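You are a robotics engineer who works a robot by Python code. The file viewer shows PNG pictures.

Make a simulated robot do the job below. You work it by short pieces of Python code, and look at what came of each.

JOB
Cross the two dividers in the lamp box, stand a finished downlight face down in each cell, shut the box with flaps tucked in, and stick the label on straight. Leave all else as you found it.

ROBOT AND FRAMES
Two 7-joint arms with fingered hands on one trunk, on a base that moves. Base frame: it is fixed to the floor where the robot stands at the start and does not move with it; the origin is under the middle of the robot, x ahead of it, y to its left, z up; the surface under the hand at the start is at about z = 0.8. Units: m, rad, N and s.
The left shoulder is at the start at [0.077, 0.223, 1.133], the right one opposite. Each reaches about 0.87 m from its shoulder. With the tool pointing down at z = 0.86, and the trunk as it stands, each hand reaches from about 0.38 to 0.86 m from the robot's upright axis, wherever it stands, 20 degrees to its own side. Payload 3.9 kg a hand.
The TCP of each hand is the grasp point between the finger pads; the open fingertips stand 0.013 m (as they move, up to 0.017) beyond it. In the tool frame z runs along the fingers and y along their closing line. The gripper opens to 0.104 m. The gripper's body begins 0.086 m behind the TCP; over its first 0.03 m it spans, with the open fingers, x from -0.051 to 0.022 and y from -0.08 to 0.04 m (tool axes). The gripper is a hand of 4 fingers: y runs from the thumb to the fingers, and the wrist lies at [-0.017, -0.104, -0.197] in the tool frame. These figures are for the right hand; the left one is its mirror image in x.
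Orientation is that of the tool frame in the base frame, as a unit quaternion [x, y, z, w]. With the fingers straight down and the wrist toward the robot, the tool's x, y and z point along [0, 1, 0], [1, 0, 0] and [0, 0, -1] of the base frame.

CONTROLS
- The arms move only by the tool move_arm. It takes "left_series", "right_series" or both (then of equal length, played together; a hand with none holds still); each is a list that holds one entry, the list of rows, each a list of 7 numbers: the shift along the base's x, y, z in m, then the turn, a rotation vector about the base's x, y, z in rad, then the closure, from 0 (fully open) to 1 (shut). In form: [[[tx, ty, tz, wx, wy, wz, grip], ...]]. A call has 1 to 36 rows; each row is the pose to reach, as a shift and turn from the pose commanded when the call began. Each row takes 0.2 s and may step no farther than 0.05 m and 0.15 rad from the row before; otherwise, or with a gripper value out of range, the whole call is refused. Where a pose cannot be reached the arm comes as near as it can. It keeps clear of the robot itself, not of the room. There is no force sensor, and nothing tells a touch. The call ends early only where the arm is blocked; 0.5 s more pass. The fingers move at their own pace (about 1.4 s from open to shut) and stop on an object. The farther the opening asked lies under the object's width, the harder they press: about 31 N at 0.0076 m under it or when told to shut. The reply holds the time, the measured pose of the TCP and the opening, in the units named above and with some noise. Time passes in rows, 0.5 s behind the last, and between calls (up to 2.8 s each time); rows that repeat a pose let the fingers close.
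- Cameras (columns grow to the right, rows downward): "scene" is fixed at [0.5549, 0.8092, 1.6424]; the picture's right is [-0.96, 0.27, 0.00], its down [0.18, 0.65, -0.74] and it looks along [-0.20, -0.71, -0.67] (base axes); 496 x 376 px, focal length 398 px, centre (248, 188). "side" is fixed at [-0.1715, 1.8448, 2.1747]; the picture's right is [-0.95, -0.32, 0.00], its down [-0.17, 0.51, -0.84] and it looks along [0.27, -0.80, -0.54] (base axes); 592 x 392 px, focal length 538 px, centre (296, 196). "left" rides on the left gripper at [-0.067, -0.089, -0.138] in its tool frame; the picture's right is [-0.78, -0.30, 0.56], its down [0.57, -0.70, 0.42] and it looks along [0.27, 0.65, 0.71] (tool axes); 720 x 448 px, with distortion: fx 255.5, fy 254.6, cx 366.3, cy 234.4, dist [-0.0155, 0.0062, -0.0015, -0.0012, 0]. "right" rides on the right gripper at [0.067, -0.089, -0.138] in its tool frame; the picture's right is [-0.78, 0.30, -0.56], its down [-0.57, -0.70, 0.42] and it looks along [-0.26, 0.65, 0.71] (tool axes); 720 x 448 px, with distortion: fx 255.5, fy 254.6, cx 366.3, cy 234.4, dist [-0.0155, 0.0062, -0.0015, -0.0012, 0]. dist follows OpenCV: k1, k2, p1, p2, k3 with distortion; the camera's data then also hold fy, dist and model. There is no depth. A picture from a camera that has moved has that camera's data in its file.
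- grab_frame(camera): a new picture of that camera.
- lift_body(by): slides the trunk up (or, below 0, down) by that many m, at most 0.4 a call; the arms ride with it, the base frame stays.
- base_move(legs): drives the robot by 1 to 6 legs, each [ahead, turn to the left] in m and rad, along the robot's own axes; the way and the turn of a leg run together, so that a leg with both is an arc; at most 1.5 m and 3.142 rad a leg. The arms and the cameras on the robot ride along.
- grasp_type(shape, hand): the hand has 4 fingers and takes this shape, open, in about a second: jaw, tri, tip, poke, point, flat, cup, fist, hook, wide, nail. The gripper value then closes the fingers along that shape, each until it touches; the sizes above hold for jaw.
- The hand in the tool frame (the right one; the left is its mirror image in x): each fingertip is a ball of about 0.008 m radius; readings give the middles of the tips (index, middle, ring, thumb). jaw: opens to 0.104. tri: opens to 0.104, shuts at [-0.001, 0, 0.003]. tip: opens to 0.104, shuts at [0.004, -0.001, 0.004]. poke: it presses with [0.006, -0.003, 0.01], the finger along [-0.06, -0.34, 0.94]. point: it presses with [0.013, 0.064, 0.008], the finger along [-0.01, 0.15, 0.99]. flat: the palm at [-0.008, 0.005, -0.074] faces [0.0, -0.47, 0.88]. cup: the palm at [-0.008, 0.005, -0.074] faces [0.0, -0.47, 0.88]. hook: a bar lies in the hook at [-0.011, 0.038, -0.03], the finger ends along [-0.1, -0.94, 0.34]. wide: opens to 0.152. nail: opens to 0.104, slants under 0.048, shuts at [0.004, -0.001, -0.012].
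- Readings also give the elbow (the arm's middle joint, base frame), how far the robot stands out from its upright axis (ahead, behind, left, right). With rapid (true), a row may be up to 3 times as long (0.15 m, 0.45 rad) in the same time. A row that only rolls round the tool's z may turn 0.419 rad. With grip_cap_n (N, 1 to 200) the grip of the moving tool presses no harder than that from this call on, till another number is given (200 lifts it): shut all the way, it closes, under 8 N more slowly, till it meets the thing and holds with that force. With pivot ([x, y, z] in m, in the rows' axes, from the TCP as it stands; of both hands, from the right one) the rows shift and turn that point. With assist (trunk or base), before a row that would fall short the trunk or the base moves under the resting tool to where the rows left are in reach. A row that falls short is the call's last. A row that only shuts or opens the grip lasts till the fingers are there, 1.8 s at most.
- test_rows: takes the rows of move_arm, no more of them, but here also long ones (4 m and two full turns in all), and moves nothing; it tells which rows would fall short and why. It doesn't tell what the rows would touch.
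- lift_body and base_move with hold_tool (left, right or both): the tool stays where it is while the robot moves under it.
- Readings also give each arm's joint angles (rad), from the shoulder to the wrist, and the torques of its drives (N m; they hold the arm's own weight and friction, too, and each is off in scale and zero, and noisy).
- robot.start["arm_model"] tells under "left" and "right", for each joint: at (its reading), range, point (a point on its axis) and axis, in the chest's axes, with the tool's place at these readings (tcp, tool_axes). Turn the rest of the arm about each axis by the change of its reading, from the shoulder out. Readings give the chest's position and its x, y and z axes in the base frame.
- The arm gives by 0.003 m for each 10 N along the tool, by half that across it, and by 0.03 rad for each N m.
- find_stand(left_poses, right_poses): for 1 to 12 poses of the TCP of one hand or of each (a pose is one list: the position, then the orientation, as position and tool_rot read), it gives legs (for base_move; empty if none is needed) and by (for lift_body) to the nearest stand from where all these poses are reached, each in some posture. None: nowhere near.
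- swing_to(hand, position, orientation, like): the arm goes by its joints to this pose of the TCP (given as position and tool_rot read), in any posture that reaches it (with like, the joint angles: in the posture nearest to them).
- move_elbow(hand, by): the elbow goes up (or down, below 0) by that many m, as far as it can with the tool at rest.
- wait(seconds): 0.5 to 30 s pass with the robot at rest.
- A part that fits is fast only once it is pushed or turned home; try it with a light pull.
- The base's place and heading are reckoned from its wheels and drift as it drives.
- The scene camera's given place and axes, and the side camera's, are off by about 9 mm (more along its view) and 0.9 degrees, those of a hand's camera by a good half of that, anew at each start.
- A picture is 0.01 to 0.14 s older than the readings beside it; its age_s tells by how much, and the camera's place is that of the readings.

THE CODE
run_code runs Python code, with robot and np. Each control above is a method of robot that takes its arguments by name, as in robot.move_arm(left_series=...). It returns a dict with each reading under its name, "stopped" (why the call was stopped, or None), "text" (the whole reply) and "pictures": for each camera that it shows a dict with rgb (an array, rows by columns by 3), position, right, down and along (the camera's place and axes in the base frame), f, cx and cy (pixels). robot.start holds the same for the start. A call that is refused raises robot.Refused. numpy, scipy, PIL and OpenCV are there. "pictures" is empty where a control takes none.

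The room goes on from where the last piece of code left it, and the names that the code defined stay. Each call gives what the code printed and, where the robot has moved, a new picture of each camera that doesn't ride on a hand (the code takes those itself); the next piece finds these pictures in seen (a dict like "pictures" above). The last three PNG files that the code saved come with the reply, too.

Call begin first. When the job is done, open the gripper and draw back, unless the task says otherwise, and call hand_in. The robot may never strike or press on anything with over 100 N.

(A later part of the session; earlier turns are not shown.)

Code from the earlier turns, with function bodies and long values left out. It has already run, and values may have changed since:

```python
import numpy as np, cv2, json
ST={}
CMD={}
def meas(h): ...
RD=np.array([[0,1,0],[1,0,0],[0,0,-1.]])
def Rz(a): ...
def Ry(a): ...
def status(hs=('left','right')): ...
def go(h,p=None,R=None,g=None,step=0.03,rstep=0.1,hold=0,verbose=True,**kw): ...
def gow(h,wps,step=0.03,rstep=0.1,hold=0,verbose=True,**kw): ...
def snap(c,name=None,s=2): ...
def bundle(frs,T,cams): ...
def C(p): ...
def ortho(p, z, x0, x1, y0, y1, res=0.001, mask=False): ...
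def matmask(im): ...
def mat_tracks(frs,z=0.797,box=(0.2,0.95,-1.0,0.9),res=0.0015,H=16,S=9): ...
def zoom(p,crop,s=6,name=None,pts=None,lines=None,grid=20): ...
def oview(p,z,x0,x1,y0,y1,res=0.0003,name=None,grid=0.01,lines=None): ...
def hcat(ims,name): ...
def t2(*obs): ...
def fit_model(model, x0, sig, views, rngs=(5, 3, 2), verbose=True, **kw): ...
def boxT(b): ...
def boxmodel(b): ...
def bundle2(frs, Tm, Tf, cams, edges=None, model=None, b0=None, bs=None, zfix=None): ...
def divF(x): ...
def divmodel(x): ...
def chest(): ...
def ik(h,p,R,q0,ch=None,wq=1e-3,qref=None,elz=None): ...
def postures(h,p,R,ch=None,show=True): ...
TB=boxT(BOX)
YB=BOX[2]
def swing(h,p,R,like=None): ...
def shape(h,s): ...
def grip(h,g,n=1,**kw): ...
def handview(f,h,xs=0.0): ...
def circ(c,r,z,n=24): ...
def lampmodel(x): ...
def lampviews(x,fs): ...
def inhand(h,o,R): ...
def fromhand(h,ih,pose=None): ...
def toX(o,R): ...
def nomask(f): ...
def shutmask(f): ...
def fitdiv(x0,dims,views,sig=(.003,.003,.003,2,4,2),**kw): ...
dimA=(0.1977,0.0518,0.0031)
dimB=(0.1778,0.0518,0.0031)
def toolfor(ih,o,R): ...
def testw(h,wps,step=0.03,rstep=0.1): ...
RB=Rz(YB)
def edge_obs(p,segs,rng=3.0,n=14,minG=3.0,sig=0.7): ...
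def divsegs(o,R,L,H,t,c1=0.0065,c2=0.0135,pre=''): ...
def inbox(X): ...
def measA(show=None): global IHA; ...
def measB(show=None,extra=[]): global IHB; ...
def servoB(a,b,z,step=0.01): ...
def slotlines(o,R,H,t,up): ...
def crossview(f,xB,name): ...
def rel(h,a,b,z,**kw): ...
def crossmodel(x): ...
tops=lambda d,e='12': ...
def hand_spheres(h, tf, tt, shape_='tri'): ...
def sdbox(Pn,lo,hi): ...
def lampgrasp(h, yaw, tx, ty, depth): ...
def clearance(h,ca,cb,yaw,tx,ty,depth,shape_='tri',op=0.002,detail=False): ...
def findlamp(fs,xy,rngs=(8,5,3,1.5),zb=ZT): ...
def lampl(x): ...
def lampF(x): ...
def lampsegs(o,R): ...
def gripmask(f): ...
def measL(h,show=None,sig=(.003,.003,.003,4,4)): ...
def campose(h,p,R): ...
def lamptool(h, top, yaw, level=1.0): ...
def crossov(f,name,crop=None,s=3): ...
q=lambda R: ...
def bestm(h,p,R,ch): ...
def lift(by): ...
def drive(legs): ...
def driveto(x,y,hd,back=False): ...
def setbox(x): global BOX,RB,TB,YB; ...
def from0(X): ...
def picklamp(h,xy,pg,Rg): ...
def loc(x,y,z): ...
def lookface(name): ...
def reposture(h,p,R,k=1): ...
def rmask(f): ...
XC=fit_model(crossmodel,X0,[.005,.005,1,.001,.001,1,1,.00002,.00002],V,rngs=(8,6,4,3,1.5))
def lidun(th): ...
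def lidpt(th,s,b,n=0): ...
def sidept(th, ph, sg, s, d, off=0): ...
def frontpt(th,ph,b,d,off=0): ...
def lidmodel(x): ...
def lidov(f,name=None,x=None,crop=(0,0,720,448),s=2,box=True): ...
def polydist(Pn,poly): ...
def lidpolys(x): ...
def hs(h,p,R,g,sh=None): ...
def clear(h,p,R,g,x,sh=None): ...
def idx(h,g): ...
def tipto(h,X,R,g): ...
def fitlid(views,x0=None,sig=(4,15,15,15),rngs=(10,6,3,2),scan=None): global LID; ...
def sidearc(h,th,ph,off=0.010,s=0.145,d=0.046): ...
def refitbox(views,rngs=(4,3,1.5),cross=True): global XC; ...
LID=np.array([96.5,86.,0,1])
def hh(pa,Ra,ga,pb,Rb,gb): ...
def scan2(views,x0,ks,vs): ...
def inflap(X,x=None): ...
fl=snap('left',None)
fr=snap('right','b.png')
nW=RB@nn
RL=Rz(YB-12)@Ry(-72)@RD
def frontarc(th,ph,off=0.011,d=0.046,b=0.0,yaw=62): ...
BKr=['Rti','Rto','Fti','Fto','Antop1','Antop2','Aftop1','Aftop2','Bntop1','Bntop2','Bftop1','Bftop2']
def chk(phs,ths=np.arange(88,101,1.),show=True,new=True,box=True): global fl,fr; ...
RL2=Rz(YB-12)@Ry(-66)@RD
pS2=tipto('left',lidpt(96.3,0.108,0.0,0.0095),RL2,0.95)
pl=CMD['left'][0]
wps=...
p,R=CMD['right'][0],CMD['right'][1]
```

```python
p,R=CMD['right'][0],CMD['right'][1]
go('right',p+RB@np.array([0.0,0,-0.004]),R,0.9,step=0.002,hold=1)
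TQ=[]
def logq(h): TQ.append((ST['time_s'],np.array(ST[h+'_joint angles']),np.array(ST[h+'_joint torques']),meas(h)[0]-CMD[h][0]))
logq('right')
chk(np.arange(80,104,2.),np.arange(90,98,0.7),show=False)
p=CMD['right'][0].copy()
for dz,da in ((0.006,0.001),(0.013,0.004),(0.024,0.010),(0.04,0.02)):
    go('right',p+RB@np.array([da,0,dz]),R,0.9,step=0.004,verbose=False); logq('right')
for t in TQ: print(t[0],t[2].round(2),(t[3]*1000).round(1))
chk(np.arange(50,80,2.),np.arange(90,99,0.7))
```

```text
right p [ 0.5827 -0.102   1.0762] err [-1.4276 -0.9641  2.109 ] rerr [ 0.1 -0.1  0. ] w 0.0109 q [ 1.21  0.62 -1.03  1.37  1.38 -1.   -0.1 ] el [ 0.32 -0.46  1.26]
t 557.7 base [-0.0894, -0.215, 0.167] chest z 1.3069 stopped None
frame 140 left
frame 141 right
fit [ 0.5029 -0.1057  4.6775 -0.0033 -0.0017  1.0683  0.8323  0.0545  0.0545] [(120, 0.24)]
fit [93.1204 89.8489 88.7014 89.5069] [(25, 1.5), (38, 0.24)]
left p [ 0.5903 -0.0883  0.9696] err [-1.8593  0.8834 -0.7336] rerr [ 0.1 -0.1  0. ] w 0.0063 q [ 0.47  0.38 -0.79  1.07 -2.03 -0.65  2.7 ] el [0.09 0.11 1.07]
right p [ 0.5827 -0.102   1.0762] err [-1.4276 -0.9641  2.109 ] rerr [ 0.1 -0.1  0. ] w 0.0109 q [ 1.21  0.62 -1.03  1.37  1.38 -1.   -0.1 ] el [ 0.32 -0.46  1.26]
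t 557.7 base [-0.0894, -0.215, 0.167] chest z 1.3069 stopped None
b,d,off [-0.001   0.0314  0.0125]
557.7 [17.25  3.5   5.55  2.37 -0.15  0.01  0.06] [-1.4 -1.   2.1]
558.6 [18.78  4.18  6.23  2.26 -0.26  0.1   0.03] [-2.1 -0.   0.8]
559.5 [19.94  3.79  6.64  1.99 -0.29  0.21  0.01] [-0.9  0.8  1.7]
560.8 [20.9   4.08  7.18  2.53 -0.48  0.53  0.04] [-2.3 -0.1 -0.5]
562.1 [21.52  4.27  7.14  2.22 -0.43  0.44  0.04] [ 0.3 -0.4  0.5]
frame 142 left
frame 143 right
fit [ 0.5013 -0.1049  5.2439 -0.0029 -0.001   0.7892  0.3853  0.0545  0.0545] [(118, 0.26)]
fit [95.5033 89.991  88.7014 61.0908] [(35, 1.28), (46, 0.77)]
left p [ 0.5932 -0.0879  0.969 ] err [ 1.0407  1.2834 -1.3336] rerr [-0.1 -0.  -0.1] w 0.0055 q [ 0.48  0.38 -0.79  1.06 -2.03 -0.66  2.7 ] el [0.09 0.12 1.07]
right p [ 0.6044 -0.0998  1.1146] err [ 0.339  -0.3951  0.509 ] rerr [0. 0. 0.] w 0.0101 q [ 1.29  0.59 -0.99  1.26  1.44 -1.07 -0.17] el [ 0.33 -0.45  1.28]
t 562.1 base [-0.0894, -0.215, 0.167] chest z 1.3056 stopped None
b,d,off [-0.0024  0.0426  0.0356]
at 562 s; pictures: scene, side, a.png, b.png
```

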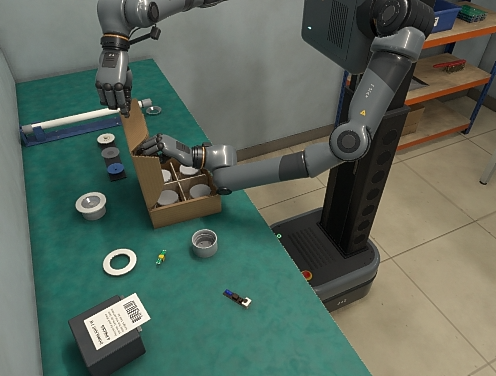

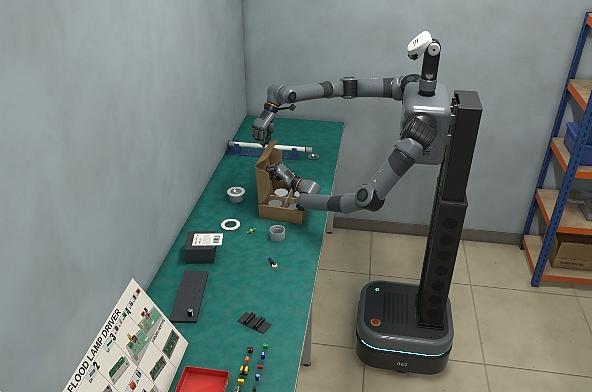

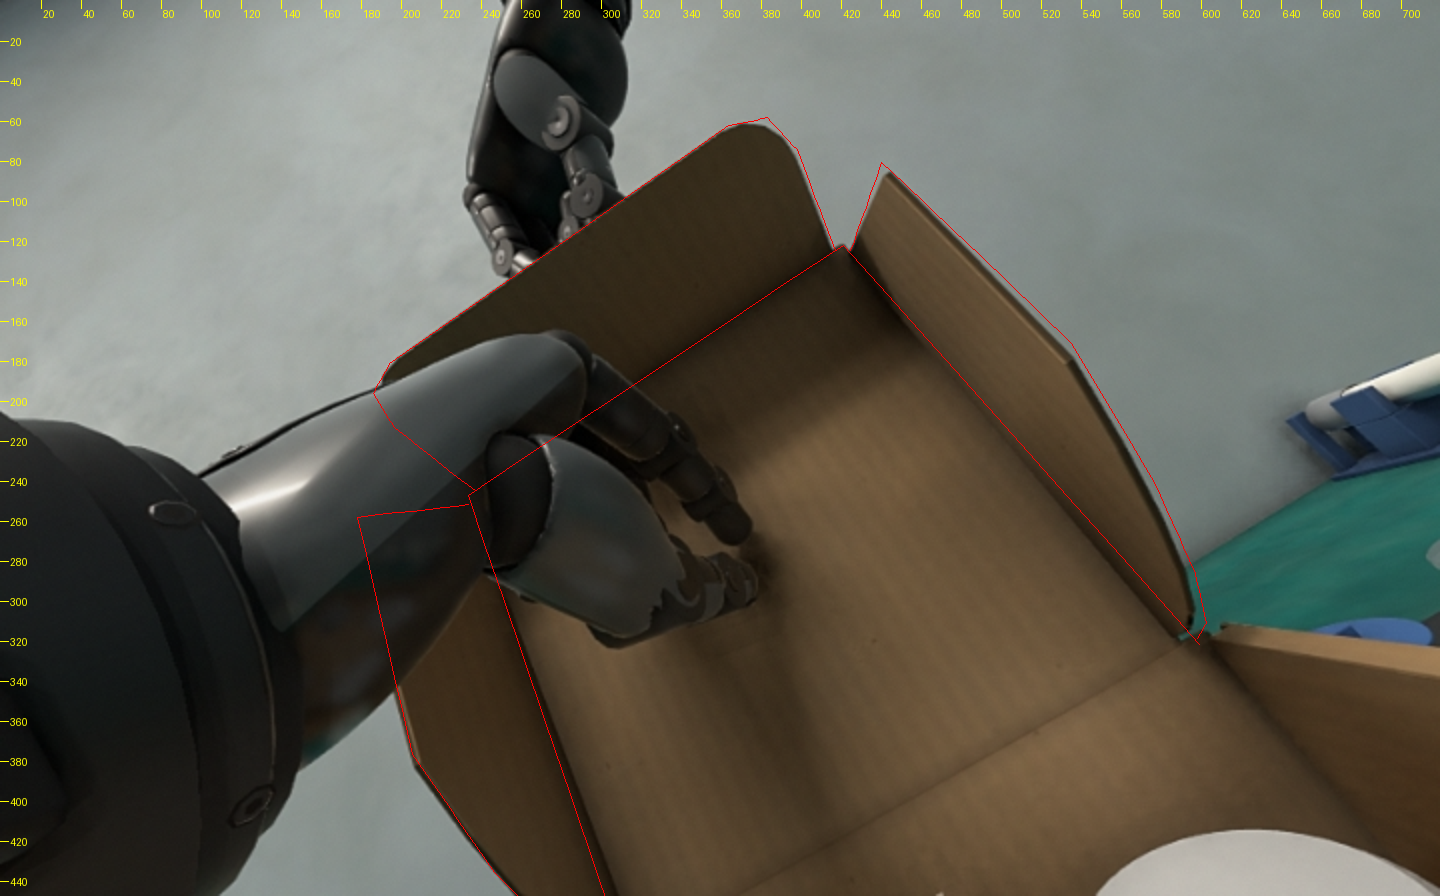

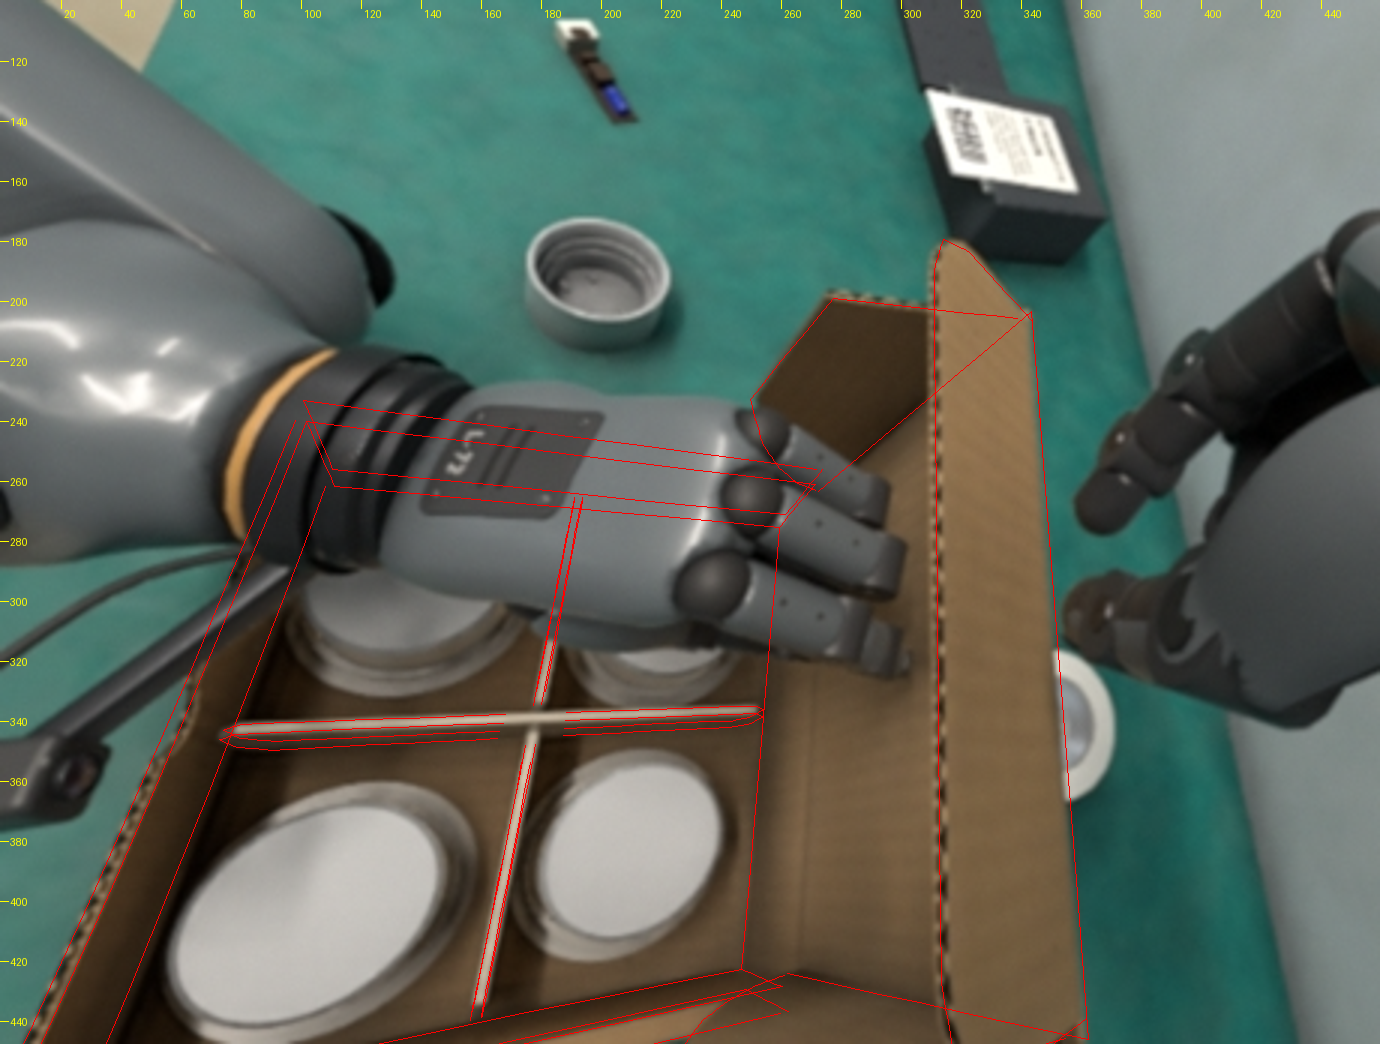

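```python
pl=CMD['left'][0]
p1=pl+RB@np.array([-0.06,0.0,0.0]); p2=pl+RB@np.array([-0.14,0.05,0.05]); R2=Rz(YB-12)@Ry(-30)@RD
p3=TB(-0.10,0.06,0.22); R3=Rz(YB-15)@RD
wps=[(p1,RL2,0.95),(p2,R2,0.95),(p3,R3,0.95)]
for w in wps: print(clear('left',w[0],w[1],0.95,LID))
if testw('left',wps): gow('left',wps,step=0.02)
fl=snap('left',None); fr=snap('right',None)
crossov(fl,'a.png'); crossov(fr,'b.png')
```

```text
{'lid': 59, 'L': 56, 'R': 89, 'F': 80, 'box': 61, 'table': 105}
{'lid': 137, 'L': 88, 'R': 161, 'F': 92, 'box': 134, 'table': 206}
{'lid': 165, 'L': 112, 'R': 176, 'F': 109, 'box': 135, 'table': 207}
every row is in reach
left p [ 0.3964 -0.054   1.0173] err [ 0.1867  0.3271 -0.7   ] rerr [0.2 0.1 0.1] w 0.0055 q [ 0.39  0.73 -0.74  2.24  0.39 -1.4   0.77] el [0.05 0.2  1.11]
t 565.9 base [-0.0894, -0.215, 0.167] chest z 1.3086 stopped None
frame 144 left
frame 145 right
at 566 s; pictures: scene, side, a.png, b.png
```

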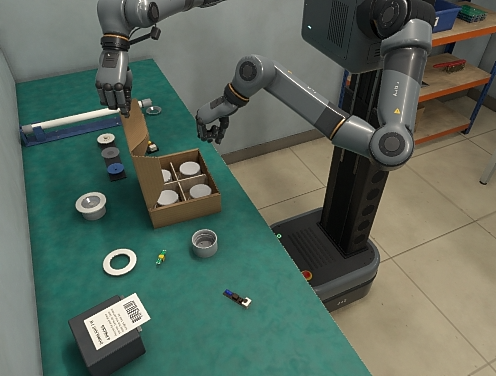

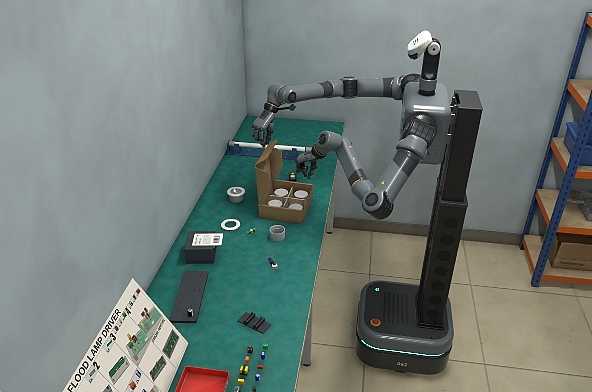

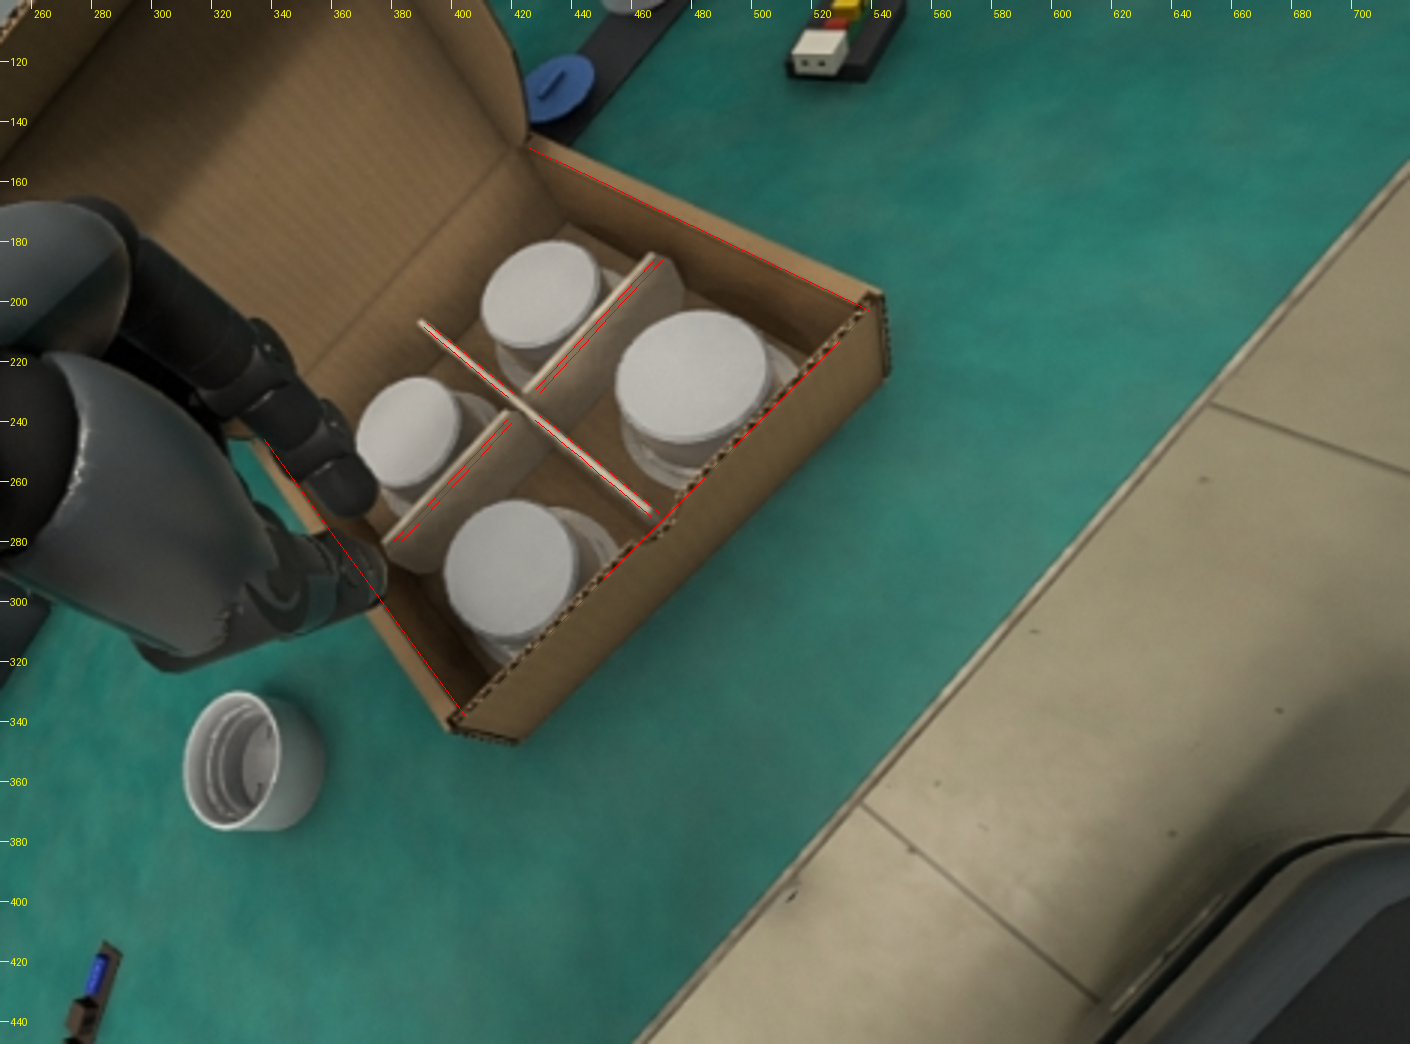

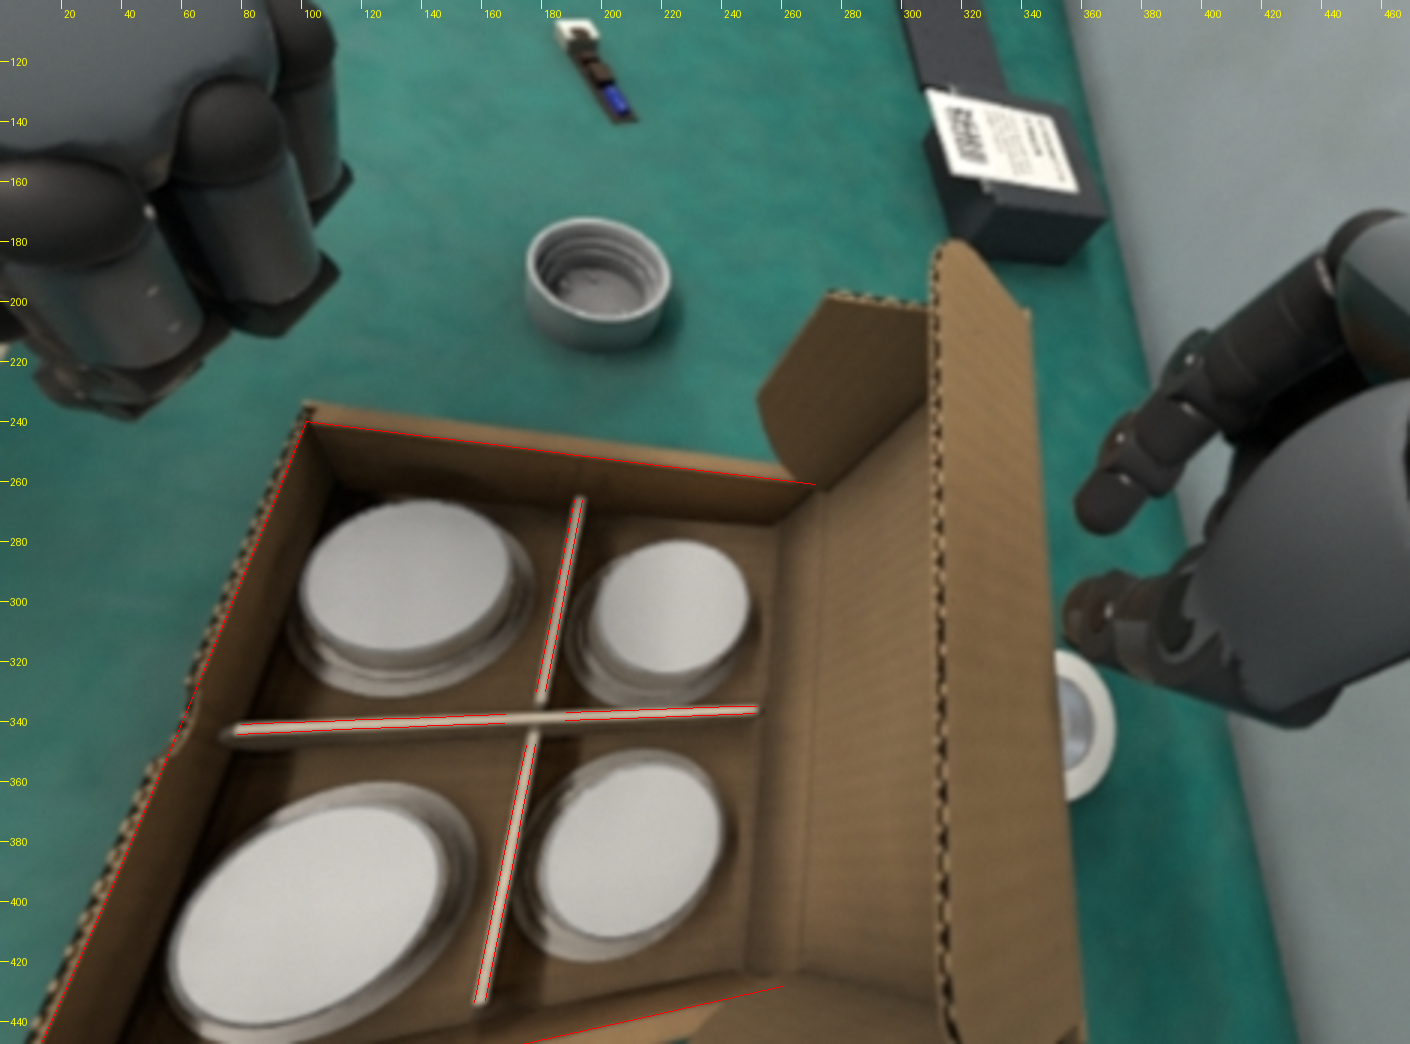

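```python
KA=['Rti','Rto','Lti','Lto','Fti','Fto','Antop1','Antop2','Aftop1','Aftop2','Bntop1','Bntop2','Bftop1','Bftop2']
sig=[.005,.005,1,.003,.002,1,1,.00002,.00002]
x0=XC.copy(); x0[:2]+=(RB@np.array([0.002,0,0]))[:2]; x0[3]=-0.002
xl=fit_model(crossmodel,x0,sig,[(fl,KA+['Fbo','Rvfo','Lvfo','Rbi','Bbi'])],rngs=(3,2,1.5))
xr=fit_model(crossmodel,XC,sig,[(fr,KA+['Lbi','Bbi'])],rngs=(3,2,1.5))
print(dimA,dimB)
zoom(fl,(370,170,560,360),6,'a.png',lines=list(crossmodel(xl).values()))
zoom(fr,(20,220,280,448),5,'b.png',lines=list(crossmodel(xr).values()))
```

```text
fit [ 0.5053 -0.1041  5.2233 -0.002  -0.0009  0.5323  0.3982  0.0545  0.0545] [(244, 0.3)]
fit [ 0.5014 -0.1051  5.2108 -0.0027 -0.0009  0.6251  0.4017  0.0545  0.0545] [(198, 0.27)]
(0.1977, 0.0518, 0.0031) (0.1778, 0.0518, 0.0031)
at 566 s; pictures: a.png, b.png
```

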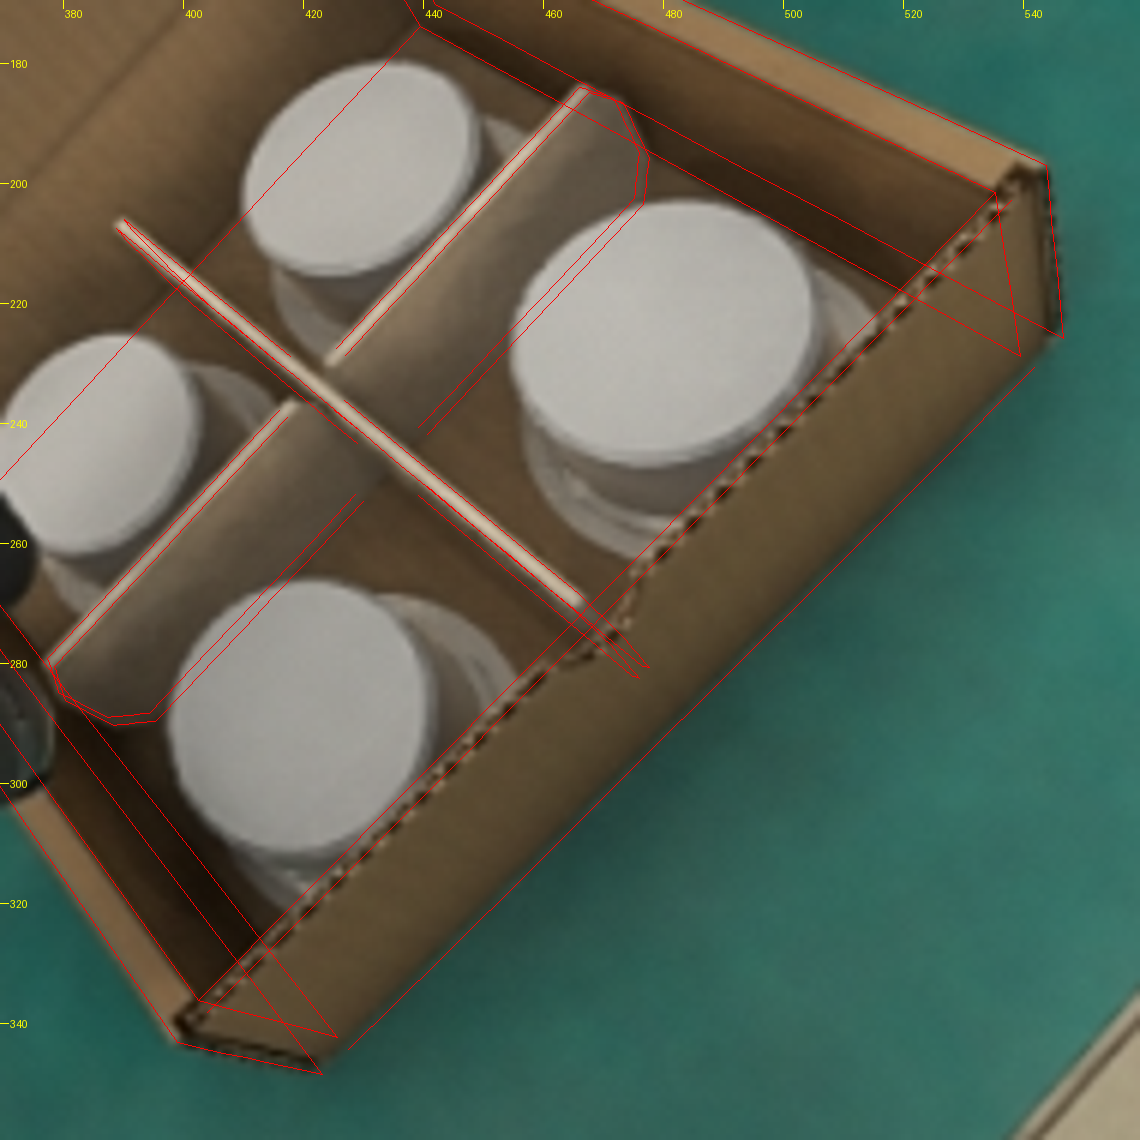

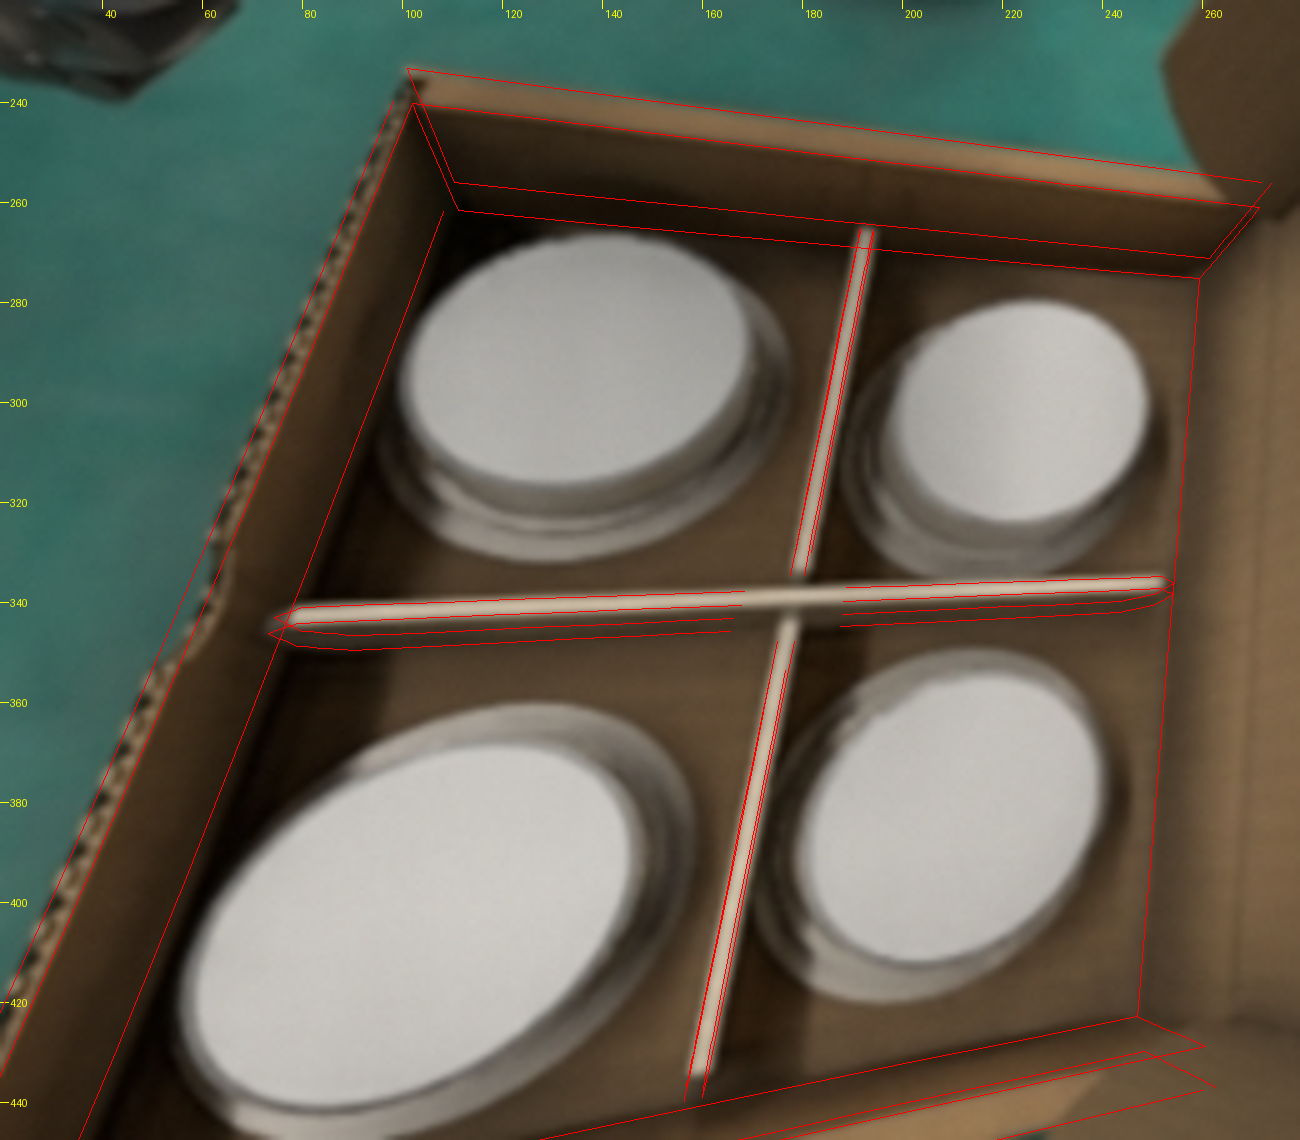

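```python
XC[:3]=[0.5035,-0.1045,5.22]; XC[3]=-0.002; setbox(XC)
LID=np.array([95.5,90,89,61.])
def lidpush(th,s=0.155,off=0.0115,b=-0.02,yaw=68):
    R=Rz(YB+yaw)@RD
    return lidpt(th,s,b,-off)-R@np.array([0.004,0,0.003]),R
def flappush(th,ph,d=0.043,off=0.0098,b=0.005,yaw=-25,pit=50):
    R=Rz(YB+yaw)@Ry(-pit)@RD
    return tipto('left',frontpt(th,ph,b,d,off),R,0.95),R
wps=[]
p0,R=lidpush(95.5,off=0.04); pc=CMD['right'][0]
wps=[(np.r_[p0[:2],pc[2]],R,0.9),(p0,R,0.9)]
for t,off in [(95,0.02),(85,0.016),(75,0.014),(60,0.013),(45,0.012),(30,0.0115),(20,0.0115),(10,0.0115),(0,0.0115)]:
    p,R=lidpush(t,off=off); wps.append((p,R,0.9)); print(t,p.round(3),clear('right',p,R,0.9,[t,90,89,61 if t>25 else 95]))
print(testw('right',wps[:7]))
for yaw in (-15,-30,-45):
    print('yaw',yaw); wl=[]
    for t,ph,off in [(27,61,0.03),(27,61,0.01),(27,80,0.01),(26,101,0.01),(20,101,0.01),(16,99,0.01)]:
        p,R=flappush(t,ph,off=off,yaw=yaw); wl.append((p,R,0.95)); pr,Rr=lidpush(t)
        print(t,ph,p.round(3),clear('left',p,R,0.95,[t,90,89,ph]),hh(p,R,0.95,pr,Rr,0.9))
    print(testw('left',[(wl[0][0]+[-0.03,0.03,0.03],wl[0][1],0.95)]+wl))
```

```text
95 [ 0.639 -0.114  1.026] {'lid': -2, 'L': 77, 'R': 42, 'F': -2, 'box': 146, 'table': 215}
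85 [ 0.608 -0.117  1.029] {'lid': 0, 'L': 78, 'R': 43, 'F': 1, 'box': 146, 'table': 218}
75 [ 0.579 -0.119  1.026] {'lid': 3, 'L': 79, 'R': 45, 'F': 4, 'box': 144, 'table': 216}
60 [ 0.539 -0.123  1.014] {'lid': 2, 'L': 82, 'R': 48, 'F': 11, 'box': 131, 'table': 203}
45 [ 0.505 -0.126  0.991] {'lid': 1, 'L': 84, 'R': 52, 'F': 17, 'box': 109, 'table': 181}
30 [ 0.477 -0.128  0.96 ] {'lid': 0, 'L': 87, 'R': 54, 'F': 21, 'box': 78, 'table': 150}
20 [ 0.464 -0.13   0.937] {'lid': 0, 'L': 87, 'R': 55, 'F': 23, 'box': 54, 'table': 126}
10 [ 0.455 -0.13   0.911] {'lid': 0, 'L': 87, 'R': 55, 'F': 25, 'box': 29, 'table': 101}
0 [ 0.451 -0.131  0.885] {'lid': 1, 'L': 87, 'R': 56, 'F': 25, 'box': 2, 'table': 74}
every row is in reach
True
yaw -15
27 61 [ 0.371 -0.102  0.951] {'lid': 43, 'L': 87, 'R': 109, 'F': 14, 'box': 72, 'table': 135} 71
27 61 [ 0.382 -0.101  0.935] {'lid': 33, 'L': 72, 'R': 104, 'F': -6, 'box': 52, 'table': 118} 60
27 80 [ 0.389 -0.1    0.922] {'lid': 28, 'L': 63, 'R': 101, 'F': 0, 'box': 37, 'table': 105} 54
26 101 [ 0.401 -0.099  0.908] {'lid': 19, 'L': 53, 'R': 97, 'F': 1, 'box': 21, 'table': 92} 43
20 101 [ 0.397 -0.099  0.888] {'lid': 17, 'L': 51, 'R': 97, 'F': 1, 'box': 5, 'table': 72} 41
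16 99 [ 0.395 -0.099  0.875] {'lid': 15, 'L': 50, 'R': 97, 'F': 1, 'box': 2, 'table': 59} 41
every row is in reach
True
yaw -30
27 61 [ 0.374 -0.1    0.951] {'lid': 44, 'L': 76, 'R': 110, 'F': 12, 'box': 70, 'table': 135} 72
27 61 [ 0.385 -0.099  0.935] {'lid': 34, 'L': 61, 'R': 104, 'F': -8, 'box': 51, 'table': 118} 61
27 80 [ 0.392 -0.098  0.922] {'lid': 26, 'L': 53, 'R': 101, 'F': -3, 'box': 36, 'table': 105} 55
26 101 [ 0.404 -0.097  0.908] {'lid': 12, 'L': 44, 'R': 98, 'F': 1, 'box': 20, 'table': 92} 44
20 101 [ 0.4   -0.097  0.888] {'lid': 8, 'L': 42, 'R': 98, 'F': 1, 'box': 2, 'table': 72} 42
16 99 [ 0.397 -0.097  0.875] {'lid': 7, 'L': 41, 'R': 98, 'F': 1, 'box': 1, 'table': 59} 42
every row is in reach
True
yaw -45
27 61 [ 0.377 -0.099  0.951] {'lid': 44, 'L': 65, 'R': 111, 'F': 10, 'box': 69, 'table': 135} 71
27 61 [ 0.388 -0.098  0.935] {'lid': 27, 'L': 52, 'R': 105, 'F': -10, 'box': 49, 'table': 118} 62
27 80 [ 0.395 -0.097  0.922] {'lid': 14, 'L': 45, 'R': 102, 'F': -6, 'box': 35, 'table': 105} 55
26 101 [ 0.407 -0.096  0.908] {'lid': -1, 'L': 37, 'R': 98, 'F': -1, 'box': 20, 'table': 92} 44
20 101 [ 0.403 -0.096  0.888] {'lid': -5, 'L': 34, 'R': 98, 'F': -5, 'box': 0, 'table': 72} 42
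16 99 [ 0.4   -0.096  0.875] {'lid': -6, 'L': 34, 'R': 99, 'F': -7, 'box': -2, 'table': 59} 42
every row is in reach
True
at 566 s; pictures: scene, side
```

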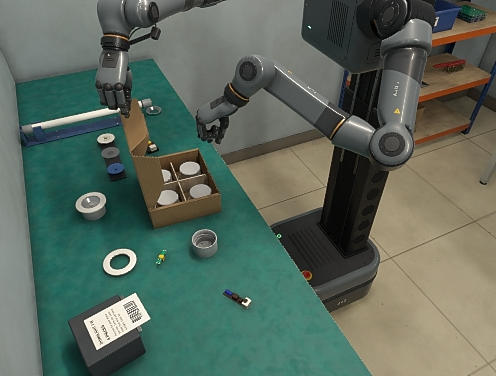

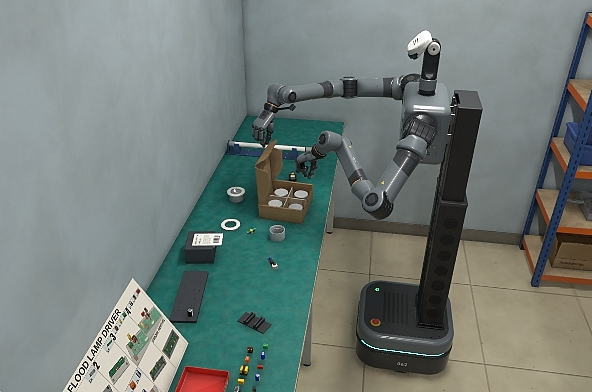

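```python
RLp=Rz(YB-15)@Ry(-50)@RD
pLw=TB(-0.175,0.04,0.17)
wl=[(TB(-0.15,0.06,0.22),Rz(YB-15)@Ry(-20)@RD,0.95),(pLw,RLp,0.95)]
print([clear('left',pLw,RLp,0.95,[t,90,89,61])['F'] for t in (60,50,40,30,25)])
if testw('left',wl): gow('left',wl,step=0.02)
wps=[(np.r_[p0[:2],CMD['right'][0][2]],lidpush(95)[1],0.9),(p0,lidpush(95)[1],0.9)]
gow('right',wps,step=0.02)
wps=[(*lidpush(t,off=off),0.9) for t,off in [(95,0.024),(90,0.018),(85,0.016),(80,0.015),(75,0.014),(68,0.013),(61,0.013),(55,0.0125)]]
gow('right',wps,step=0.008,hold=1)
fl=snap('left',None); fr=snap('right',None)
V=[(fl,['l3','l4','r3','r4','ft']),(fr,['ft','fc','fl'])]
x=scan2(V,LID,(0,3),(np.arange(48,62,1.),np.arange(55,68,2.)))
fitlid(V,x0=x,sig=(4,4,4,5),rngs=(3,2))
lidov(fl,'a.png'); lidov(fr,'b.png')
```

```text
[106, 74, 51, 53, 60]
every row is in reach
left p [ 0.3242 -0.0793  0.9684] err [-1.3866  1.2874  0.4   ] rerr [-0.  0.  0.] w 0.0055 q [-0.41  0.63 -0.6   2.02 -1.88 -0.36  2.19] el [-0.17  0.15  1.08]
t 568.7 base [-0.0894, -0.215, 0.167] chest z 1.3085 stopped None
right p [ 0.6566 -0.1122  1.0235] err [-3.0943 -0.3818  0.0474] rerr [ 0.2 -0.  -0.1] w 0.0101 q [ 1.39  0.19 -0.87  0.38  1.58 -1.06 -0.85] el [ 0.31 -0.33  1.28]
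t 570.9 base [-0.0894, -0.215, 0.167] chest z 1.3071 stopped None
right p [ 0.5252 -0.1241  1.007 ] err [-1.7104 -0.1508 -0.1383] rerr [ 0.2 -0.  -0.1] w 0.0108 q [ 0.97  0.69 -1.    1.6   1.27 -0.97 -0.15] el [ 0.29 -0.51  1.21]
t 575.7 base [-0.0894, -0.215, 0.167] chest z 1.3086 stopped None
frame 146 left
frame 147 right
fit [54.0172 90.     86.8548 53.8041] [(34, 0.31), (40, 0.49)]
at 576 s; pictures: scene, side, a.png, b.png
```

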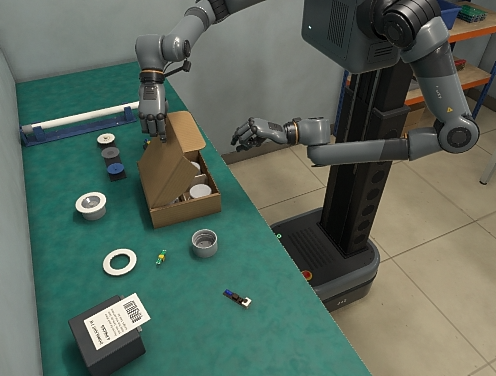

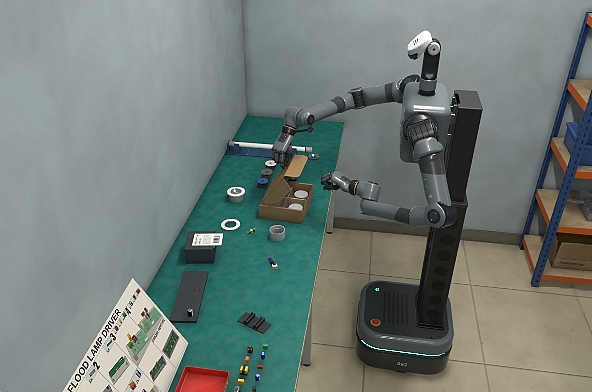

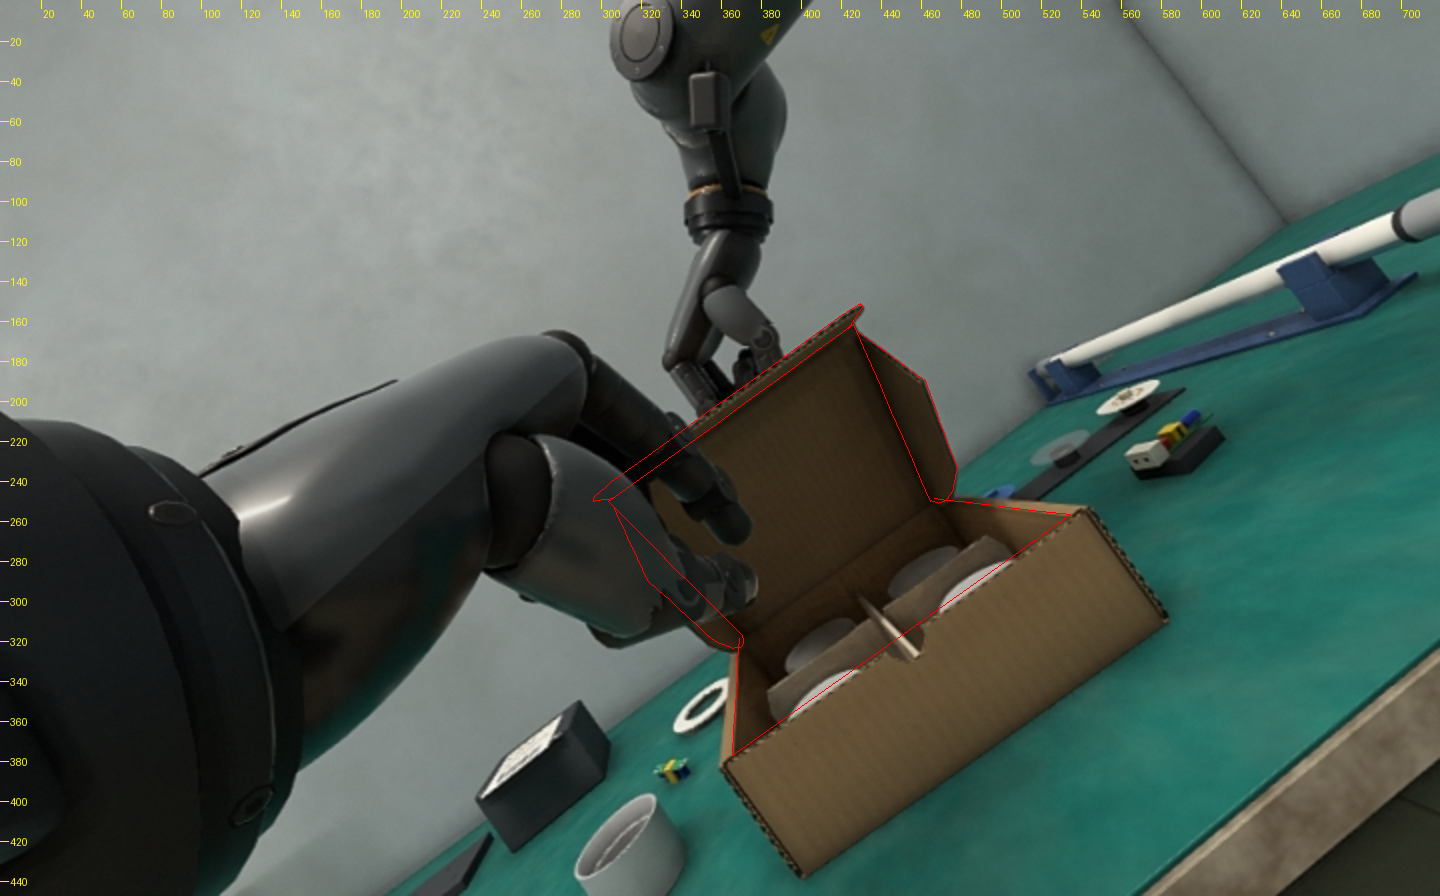

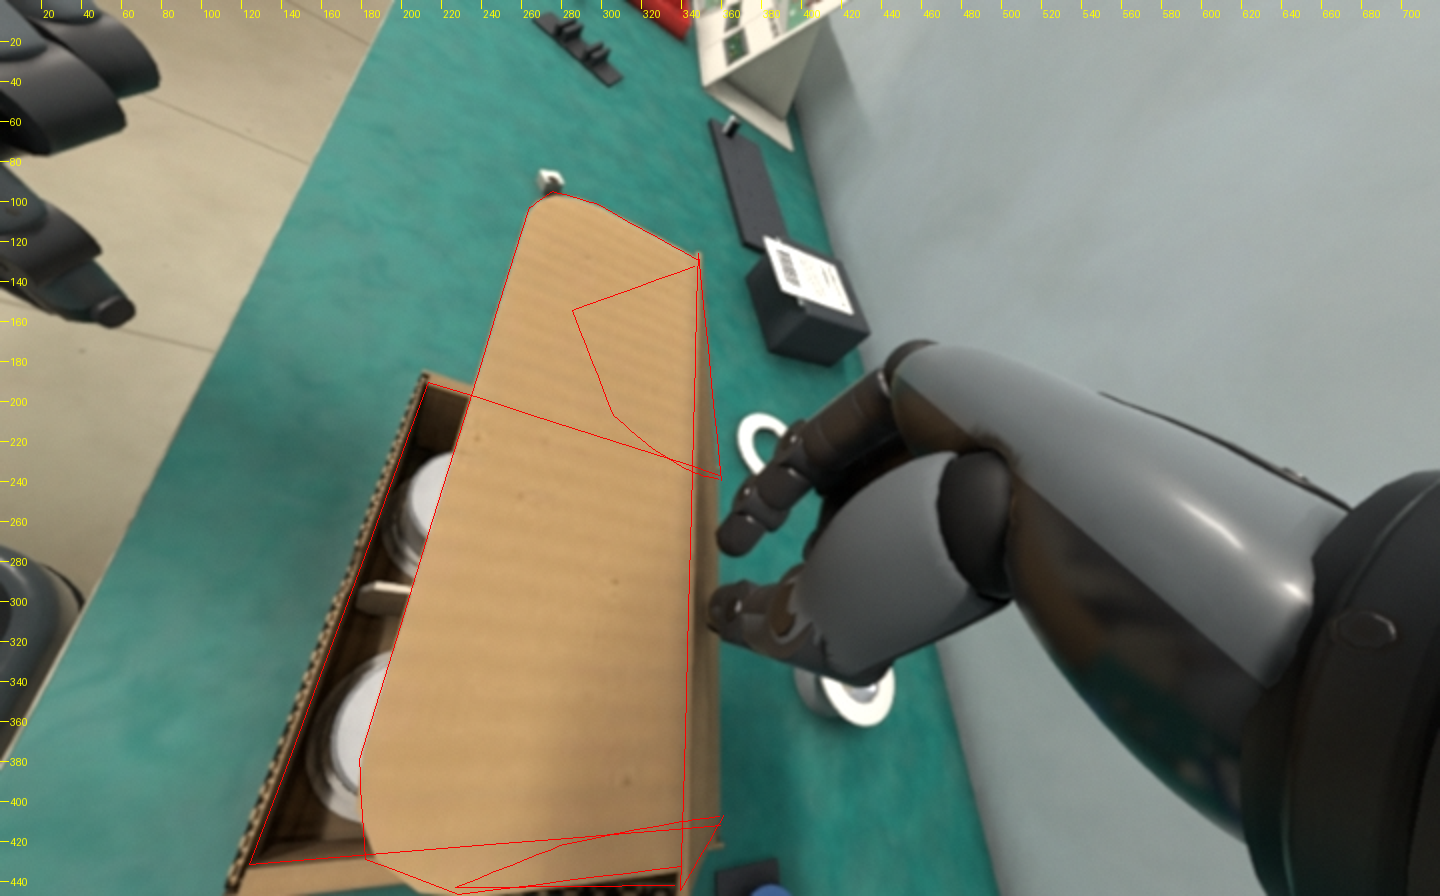

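```python
wps=[(*lidpush(t,off=0.012),0.9) for t in (50,46,42,38)]
gow('right',wps,step=0.005,hold=1)
go('left',TB(-0.185,0.075,0.16),Rz(YB-25)@Ry(-50)@RD,0.95)
fl=snap('left',None); fr=snap('right',None)
V=[(fl,['r3','r4','ft']),(fr,['ft','fc','fl'])]
x=scan2(V,LID,(0,3),(np.arange(33,45,1.),np.arange(48,62,2.)))
fitlid(V,x0=x,sig=(4,4,4,5),rngs=(3,2))
lidov(fl,'a.png',crop=(300,150,600,448),s=4); lidov(fr,'b.png')
zoom('scene' if False else seen['scene'],(120,100,260,240),8,'c.png') if False else None
```

```text
right p [ 0.4909 -0.1278  0.9782] err [-0.0713 -0.5674  0.3163] rerr [ 0.2 -0.  -0.1] w 0.0093 q [ 0.88  0.73 -1.03  1.72  1.16 -0.92 -0.07] el [ 0.28 -0.52  1.19]
t 578.5 base [-0.0894, -0.215, 0.167] chest z 1.3086 stopped None
left p [ 0.3131 -0.0461  0.9571] err [ 0.6563  0.5424 -0.9   ] rerr [-0.1 -0.1 -0. ] w 0.0055 q [-0.24  1.02 -0.68  2.   -2.   -0.45  2.65] el [-0.13  0.24  1.14]
t 579.3 base [-0.0894, -0.215, 0.167] chest z 1.3085 stopped None
frame 148 left
frame 149 right
fit [36.4326 90.     86.8651 52.8591] [(40, 0.3), (42, 0.55)]
at 579 s; pictures: scene, side, a.png, b.png
```

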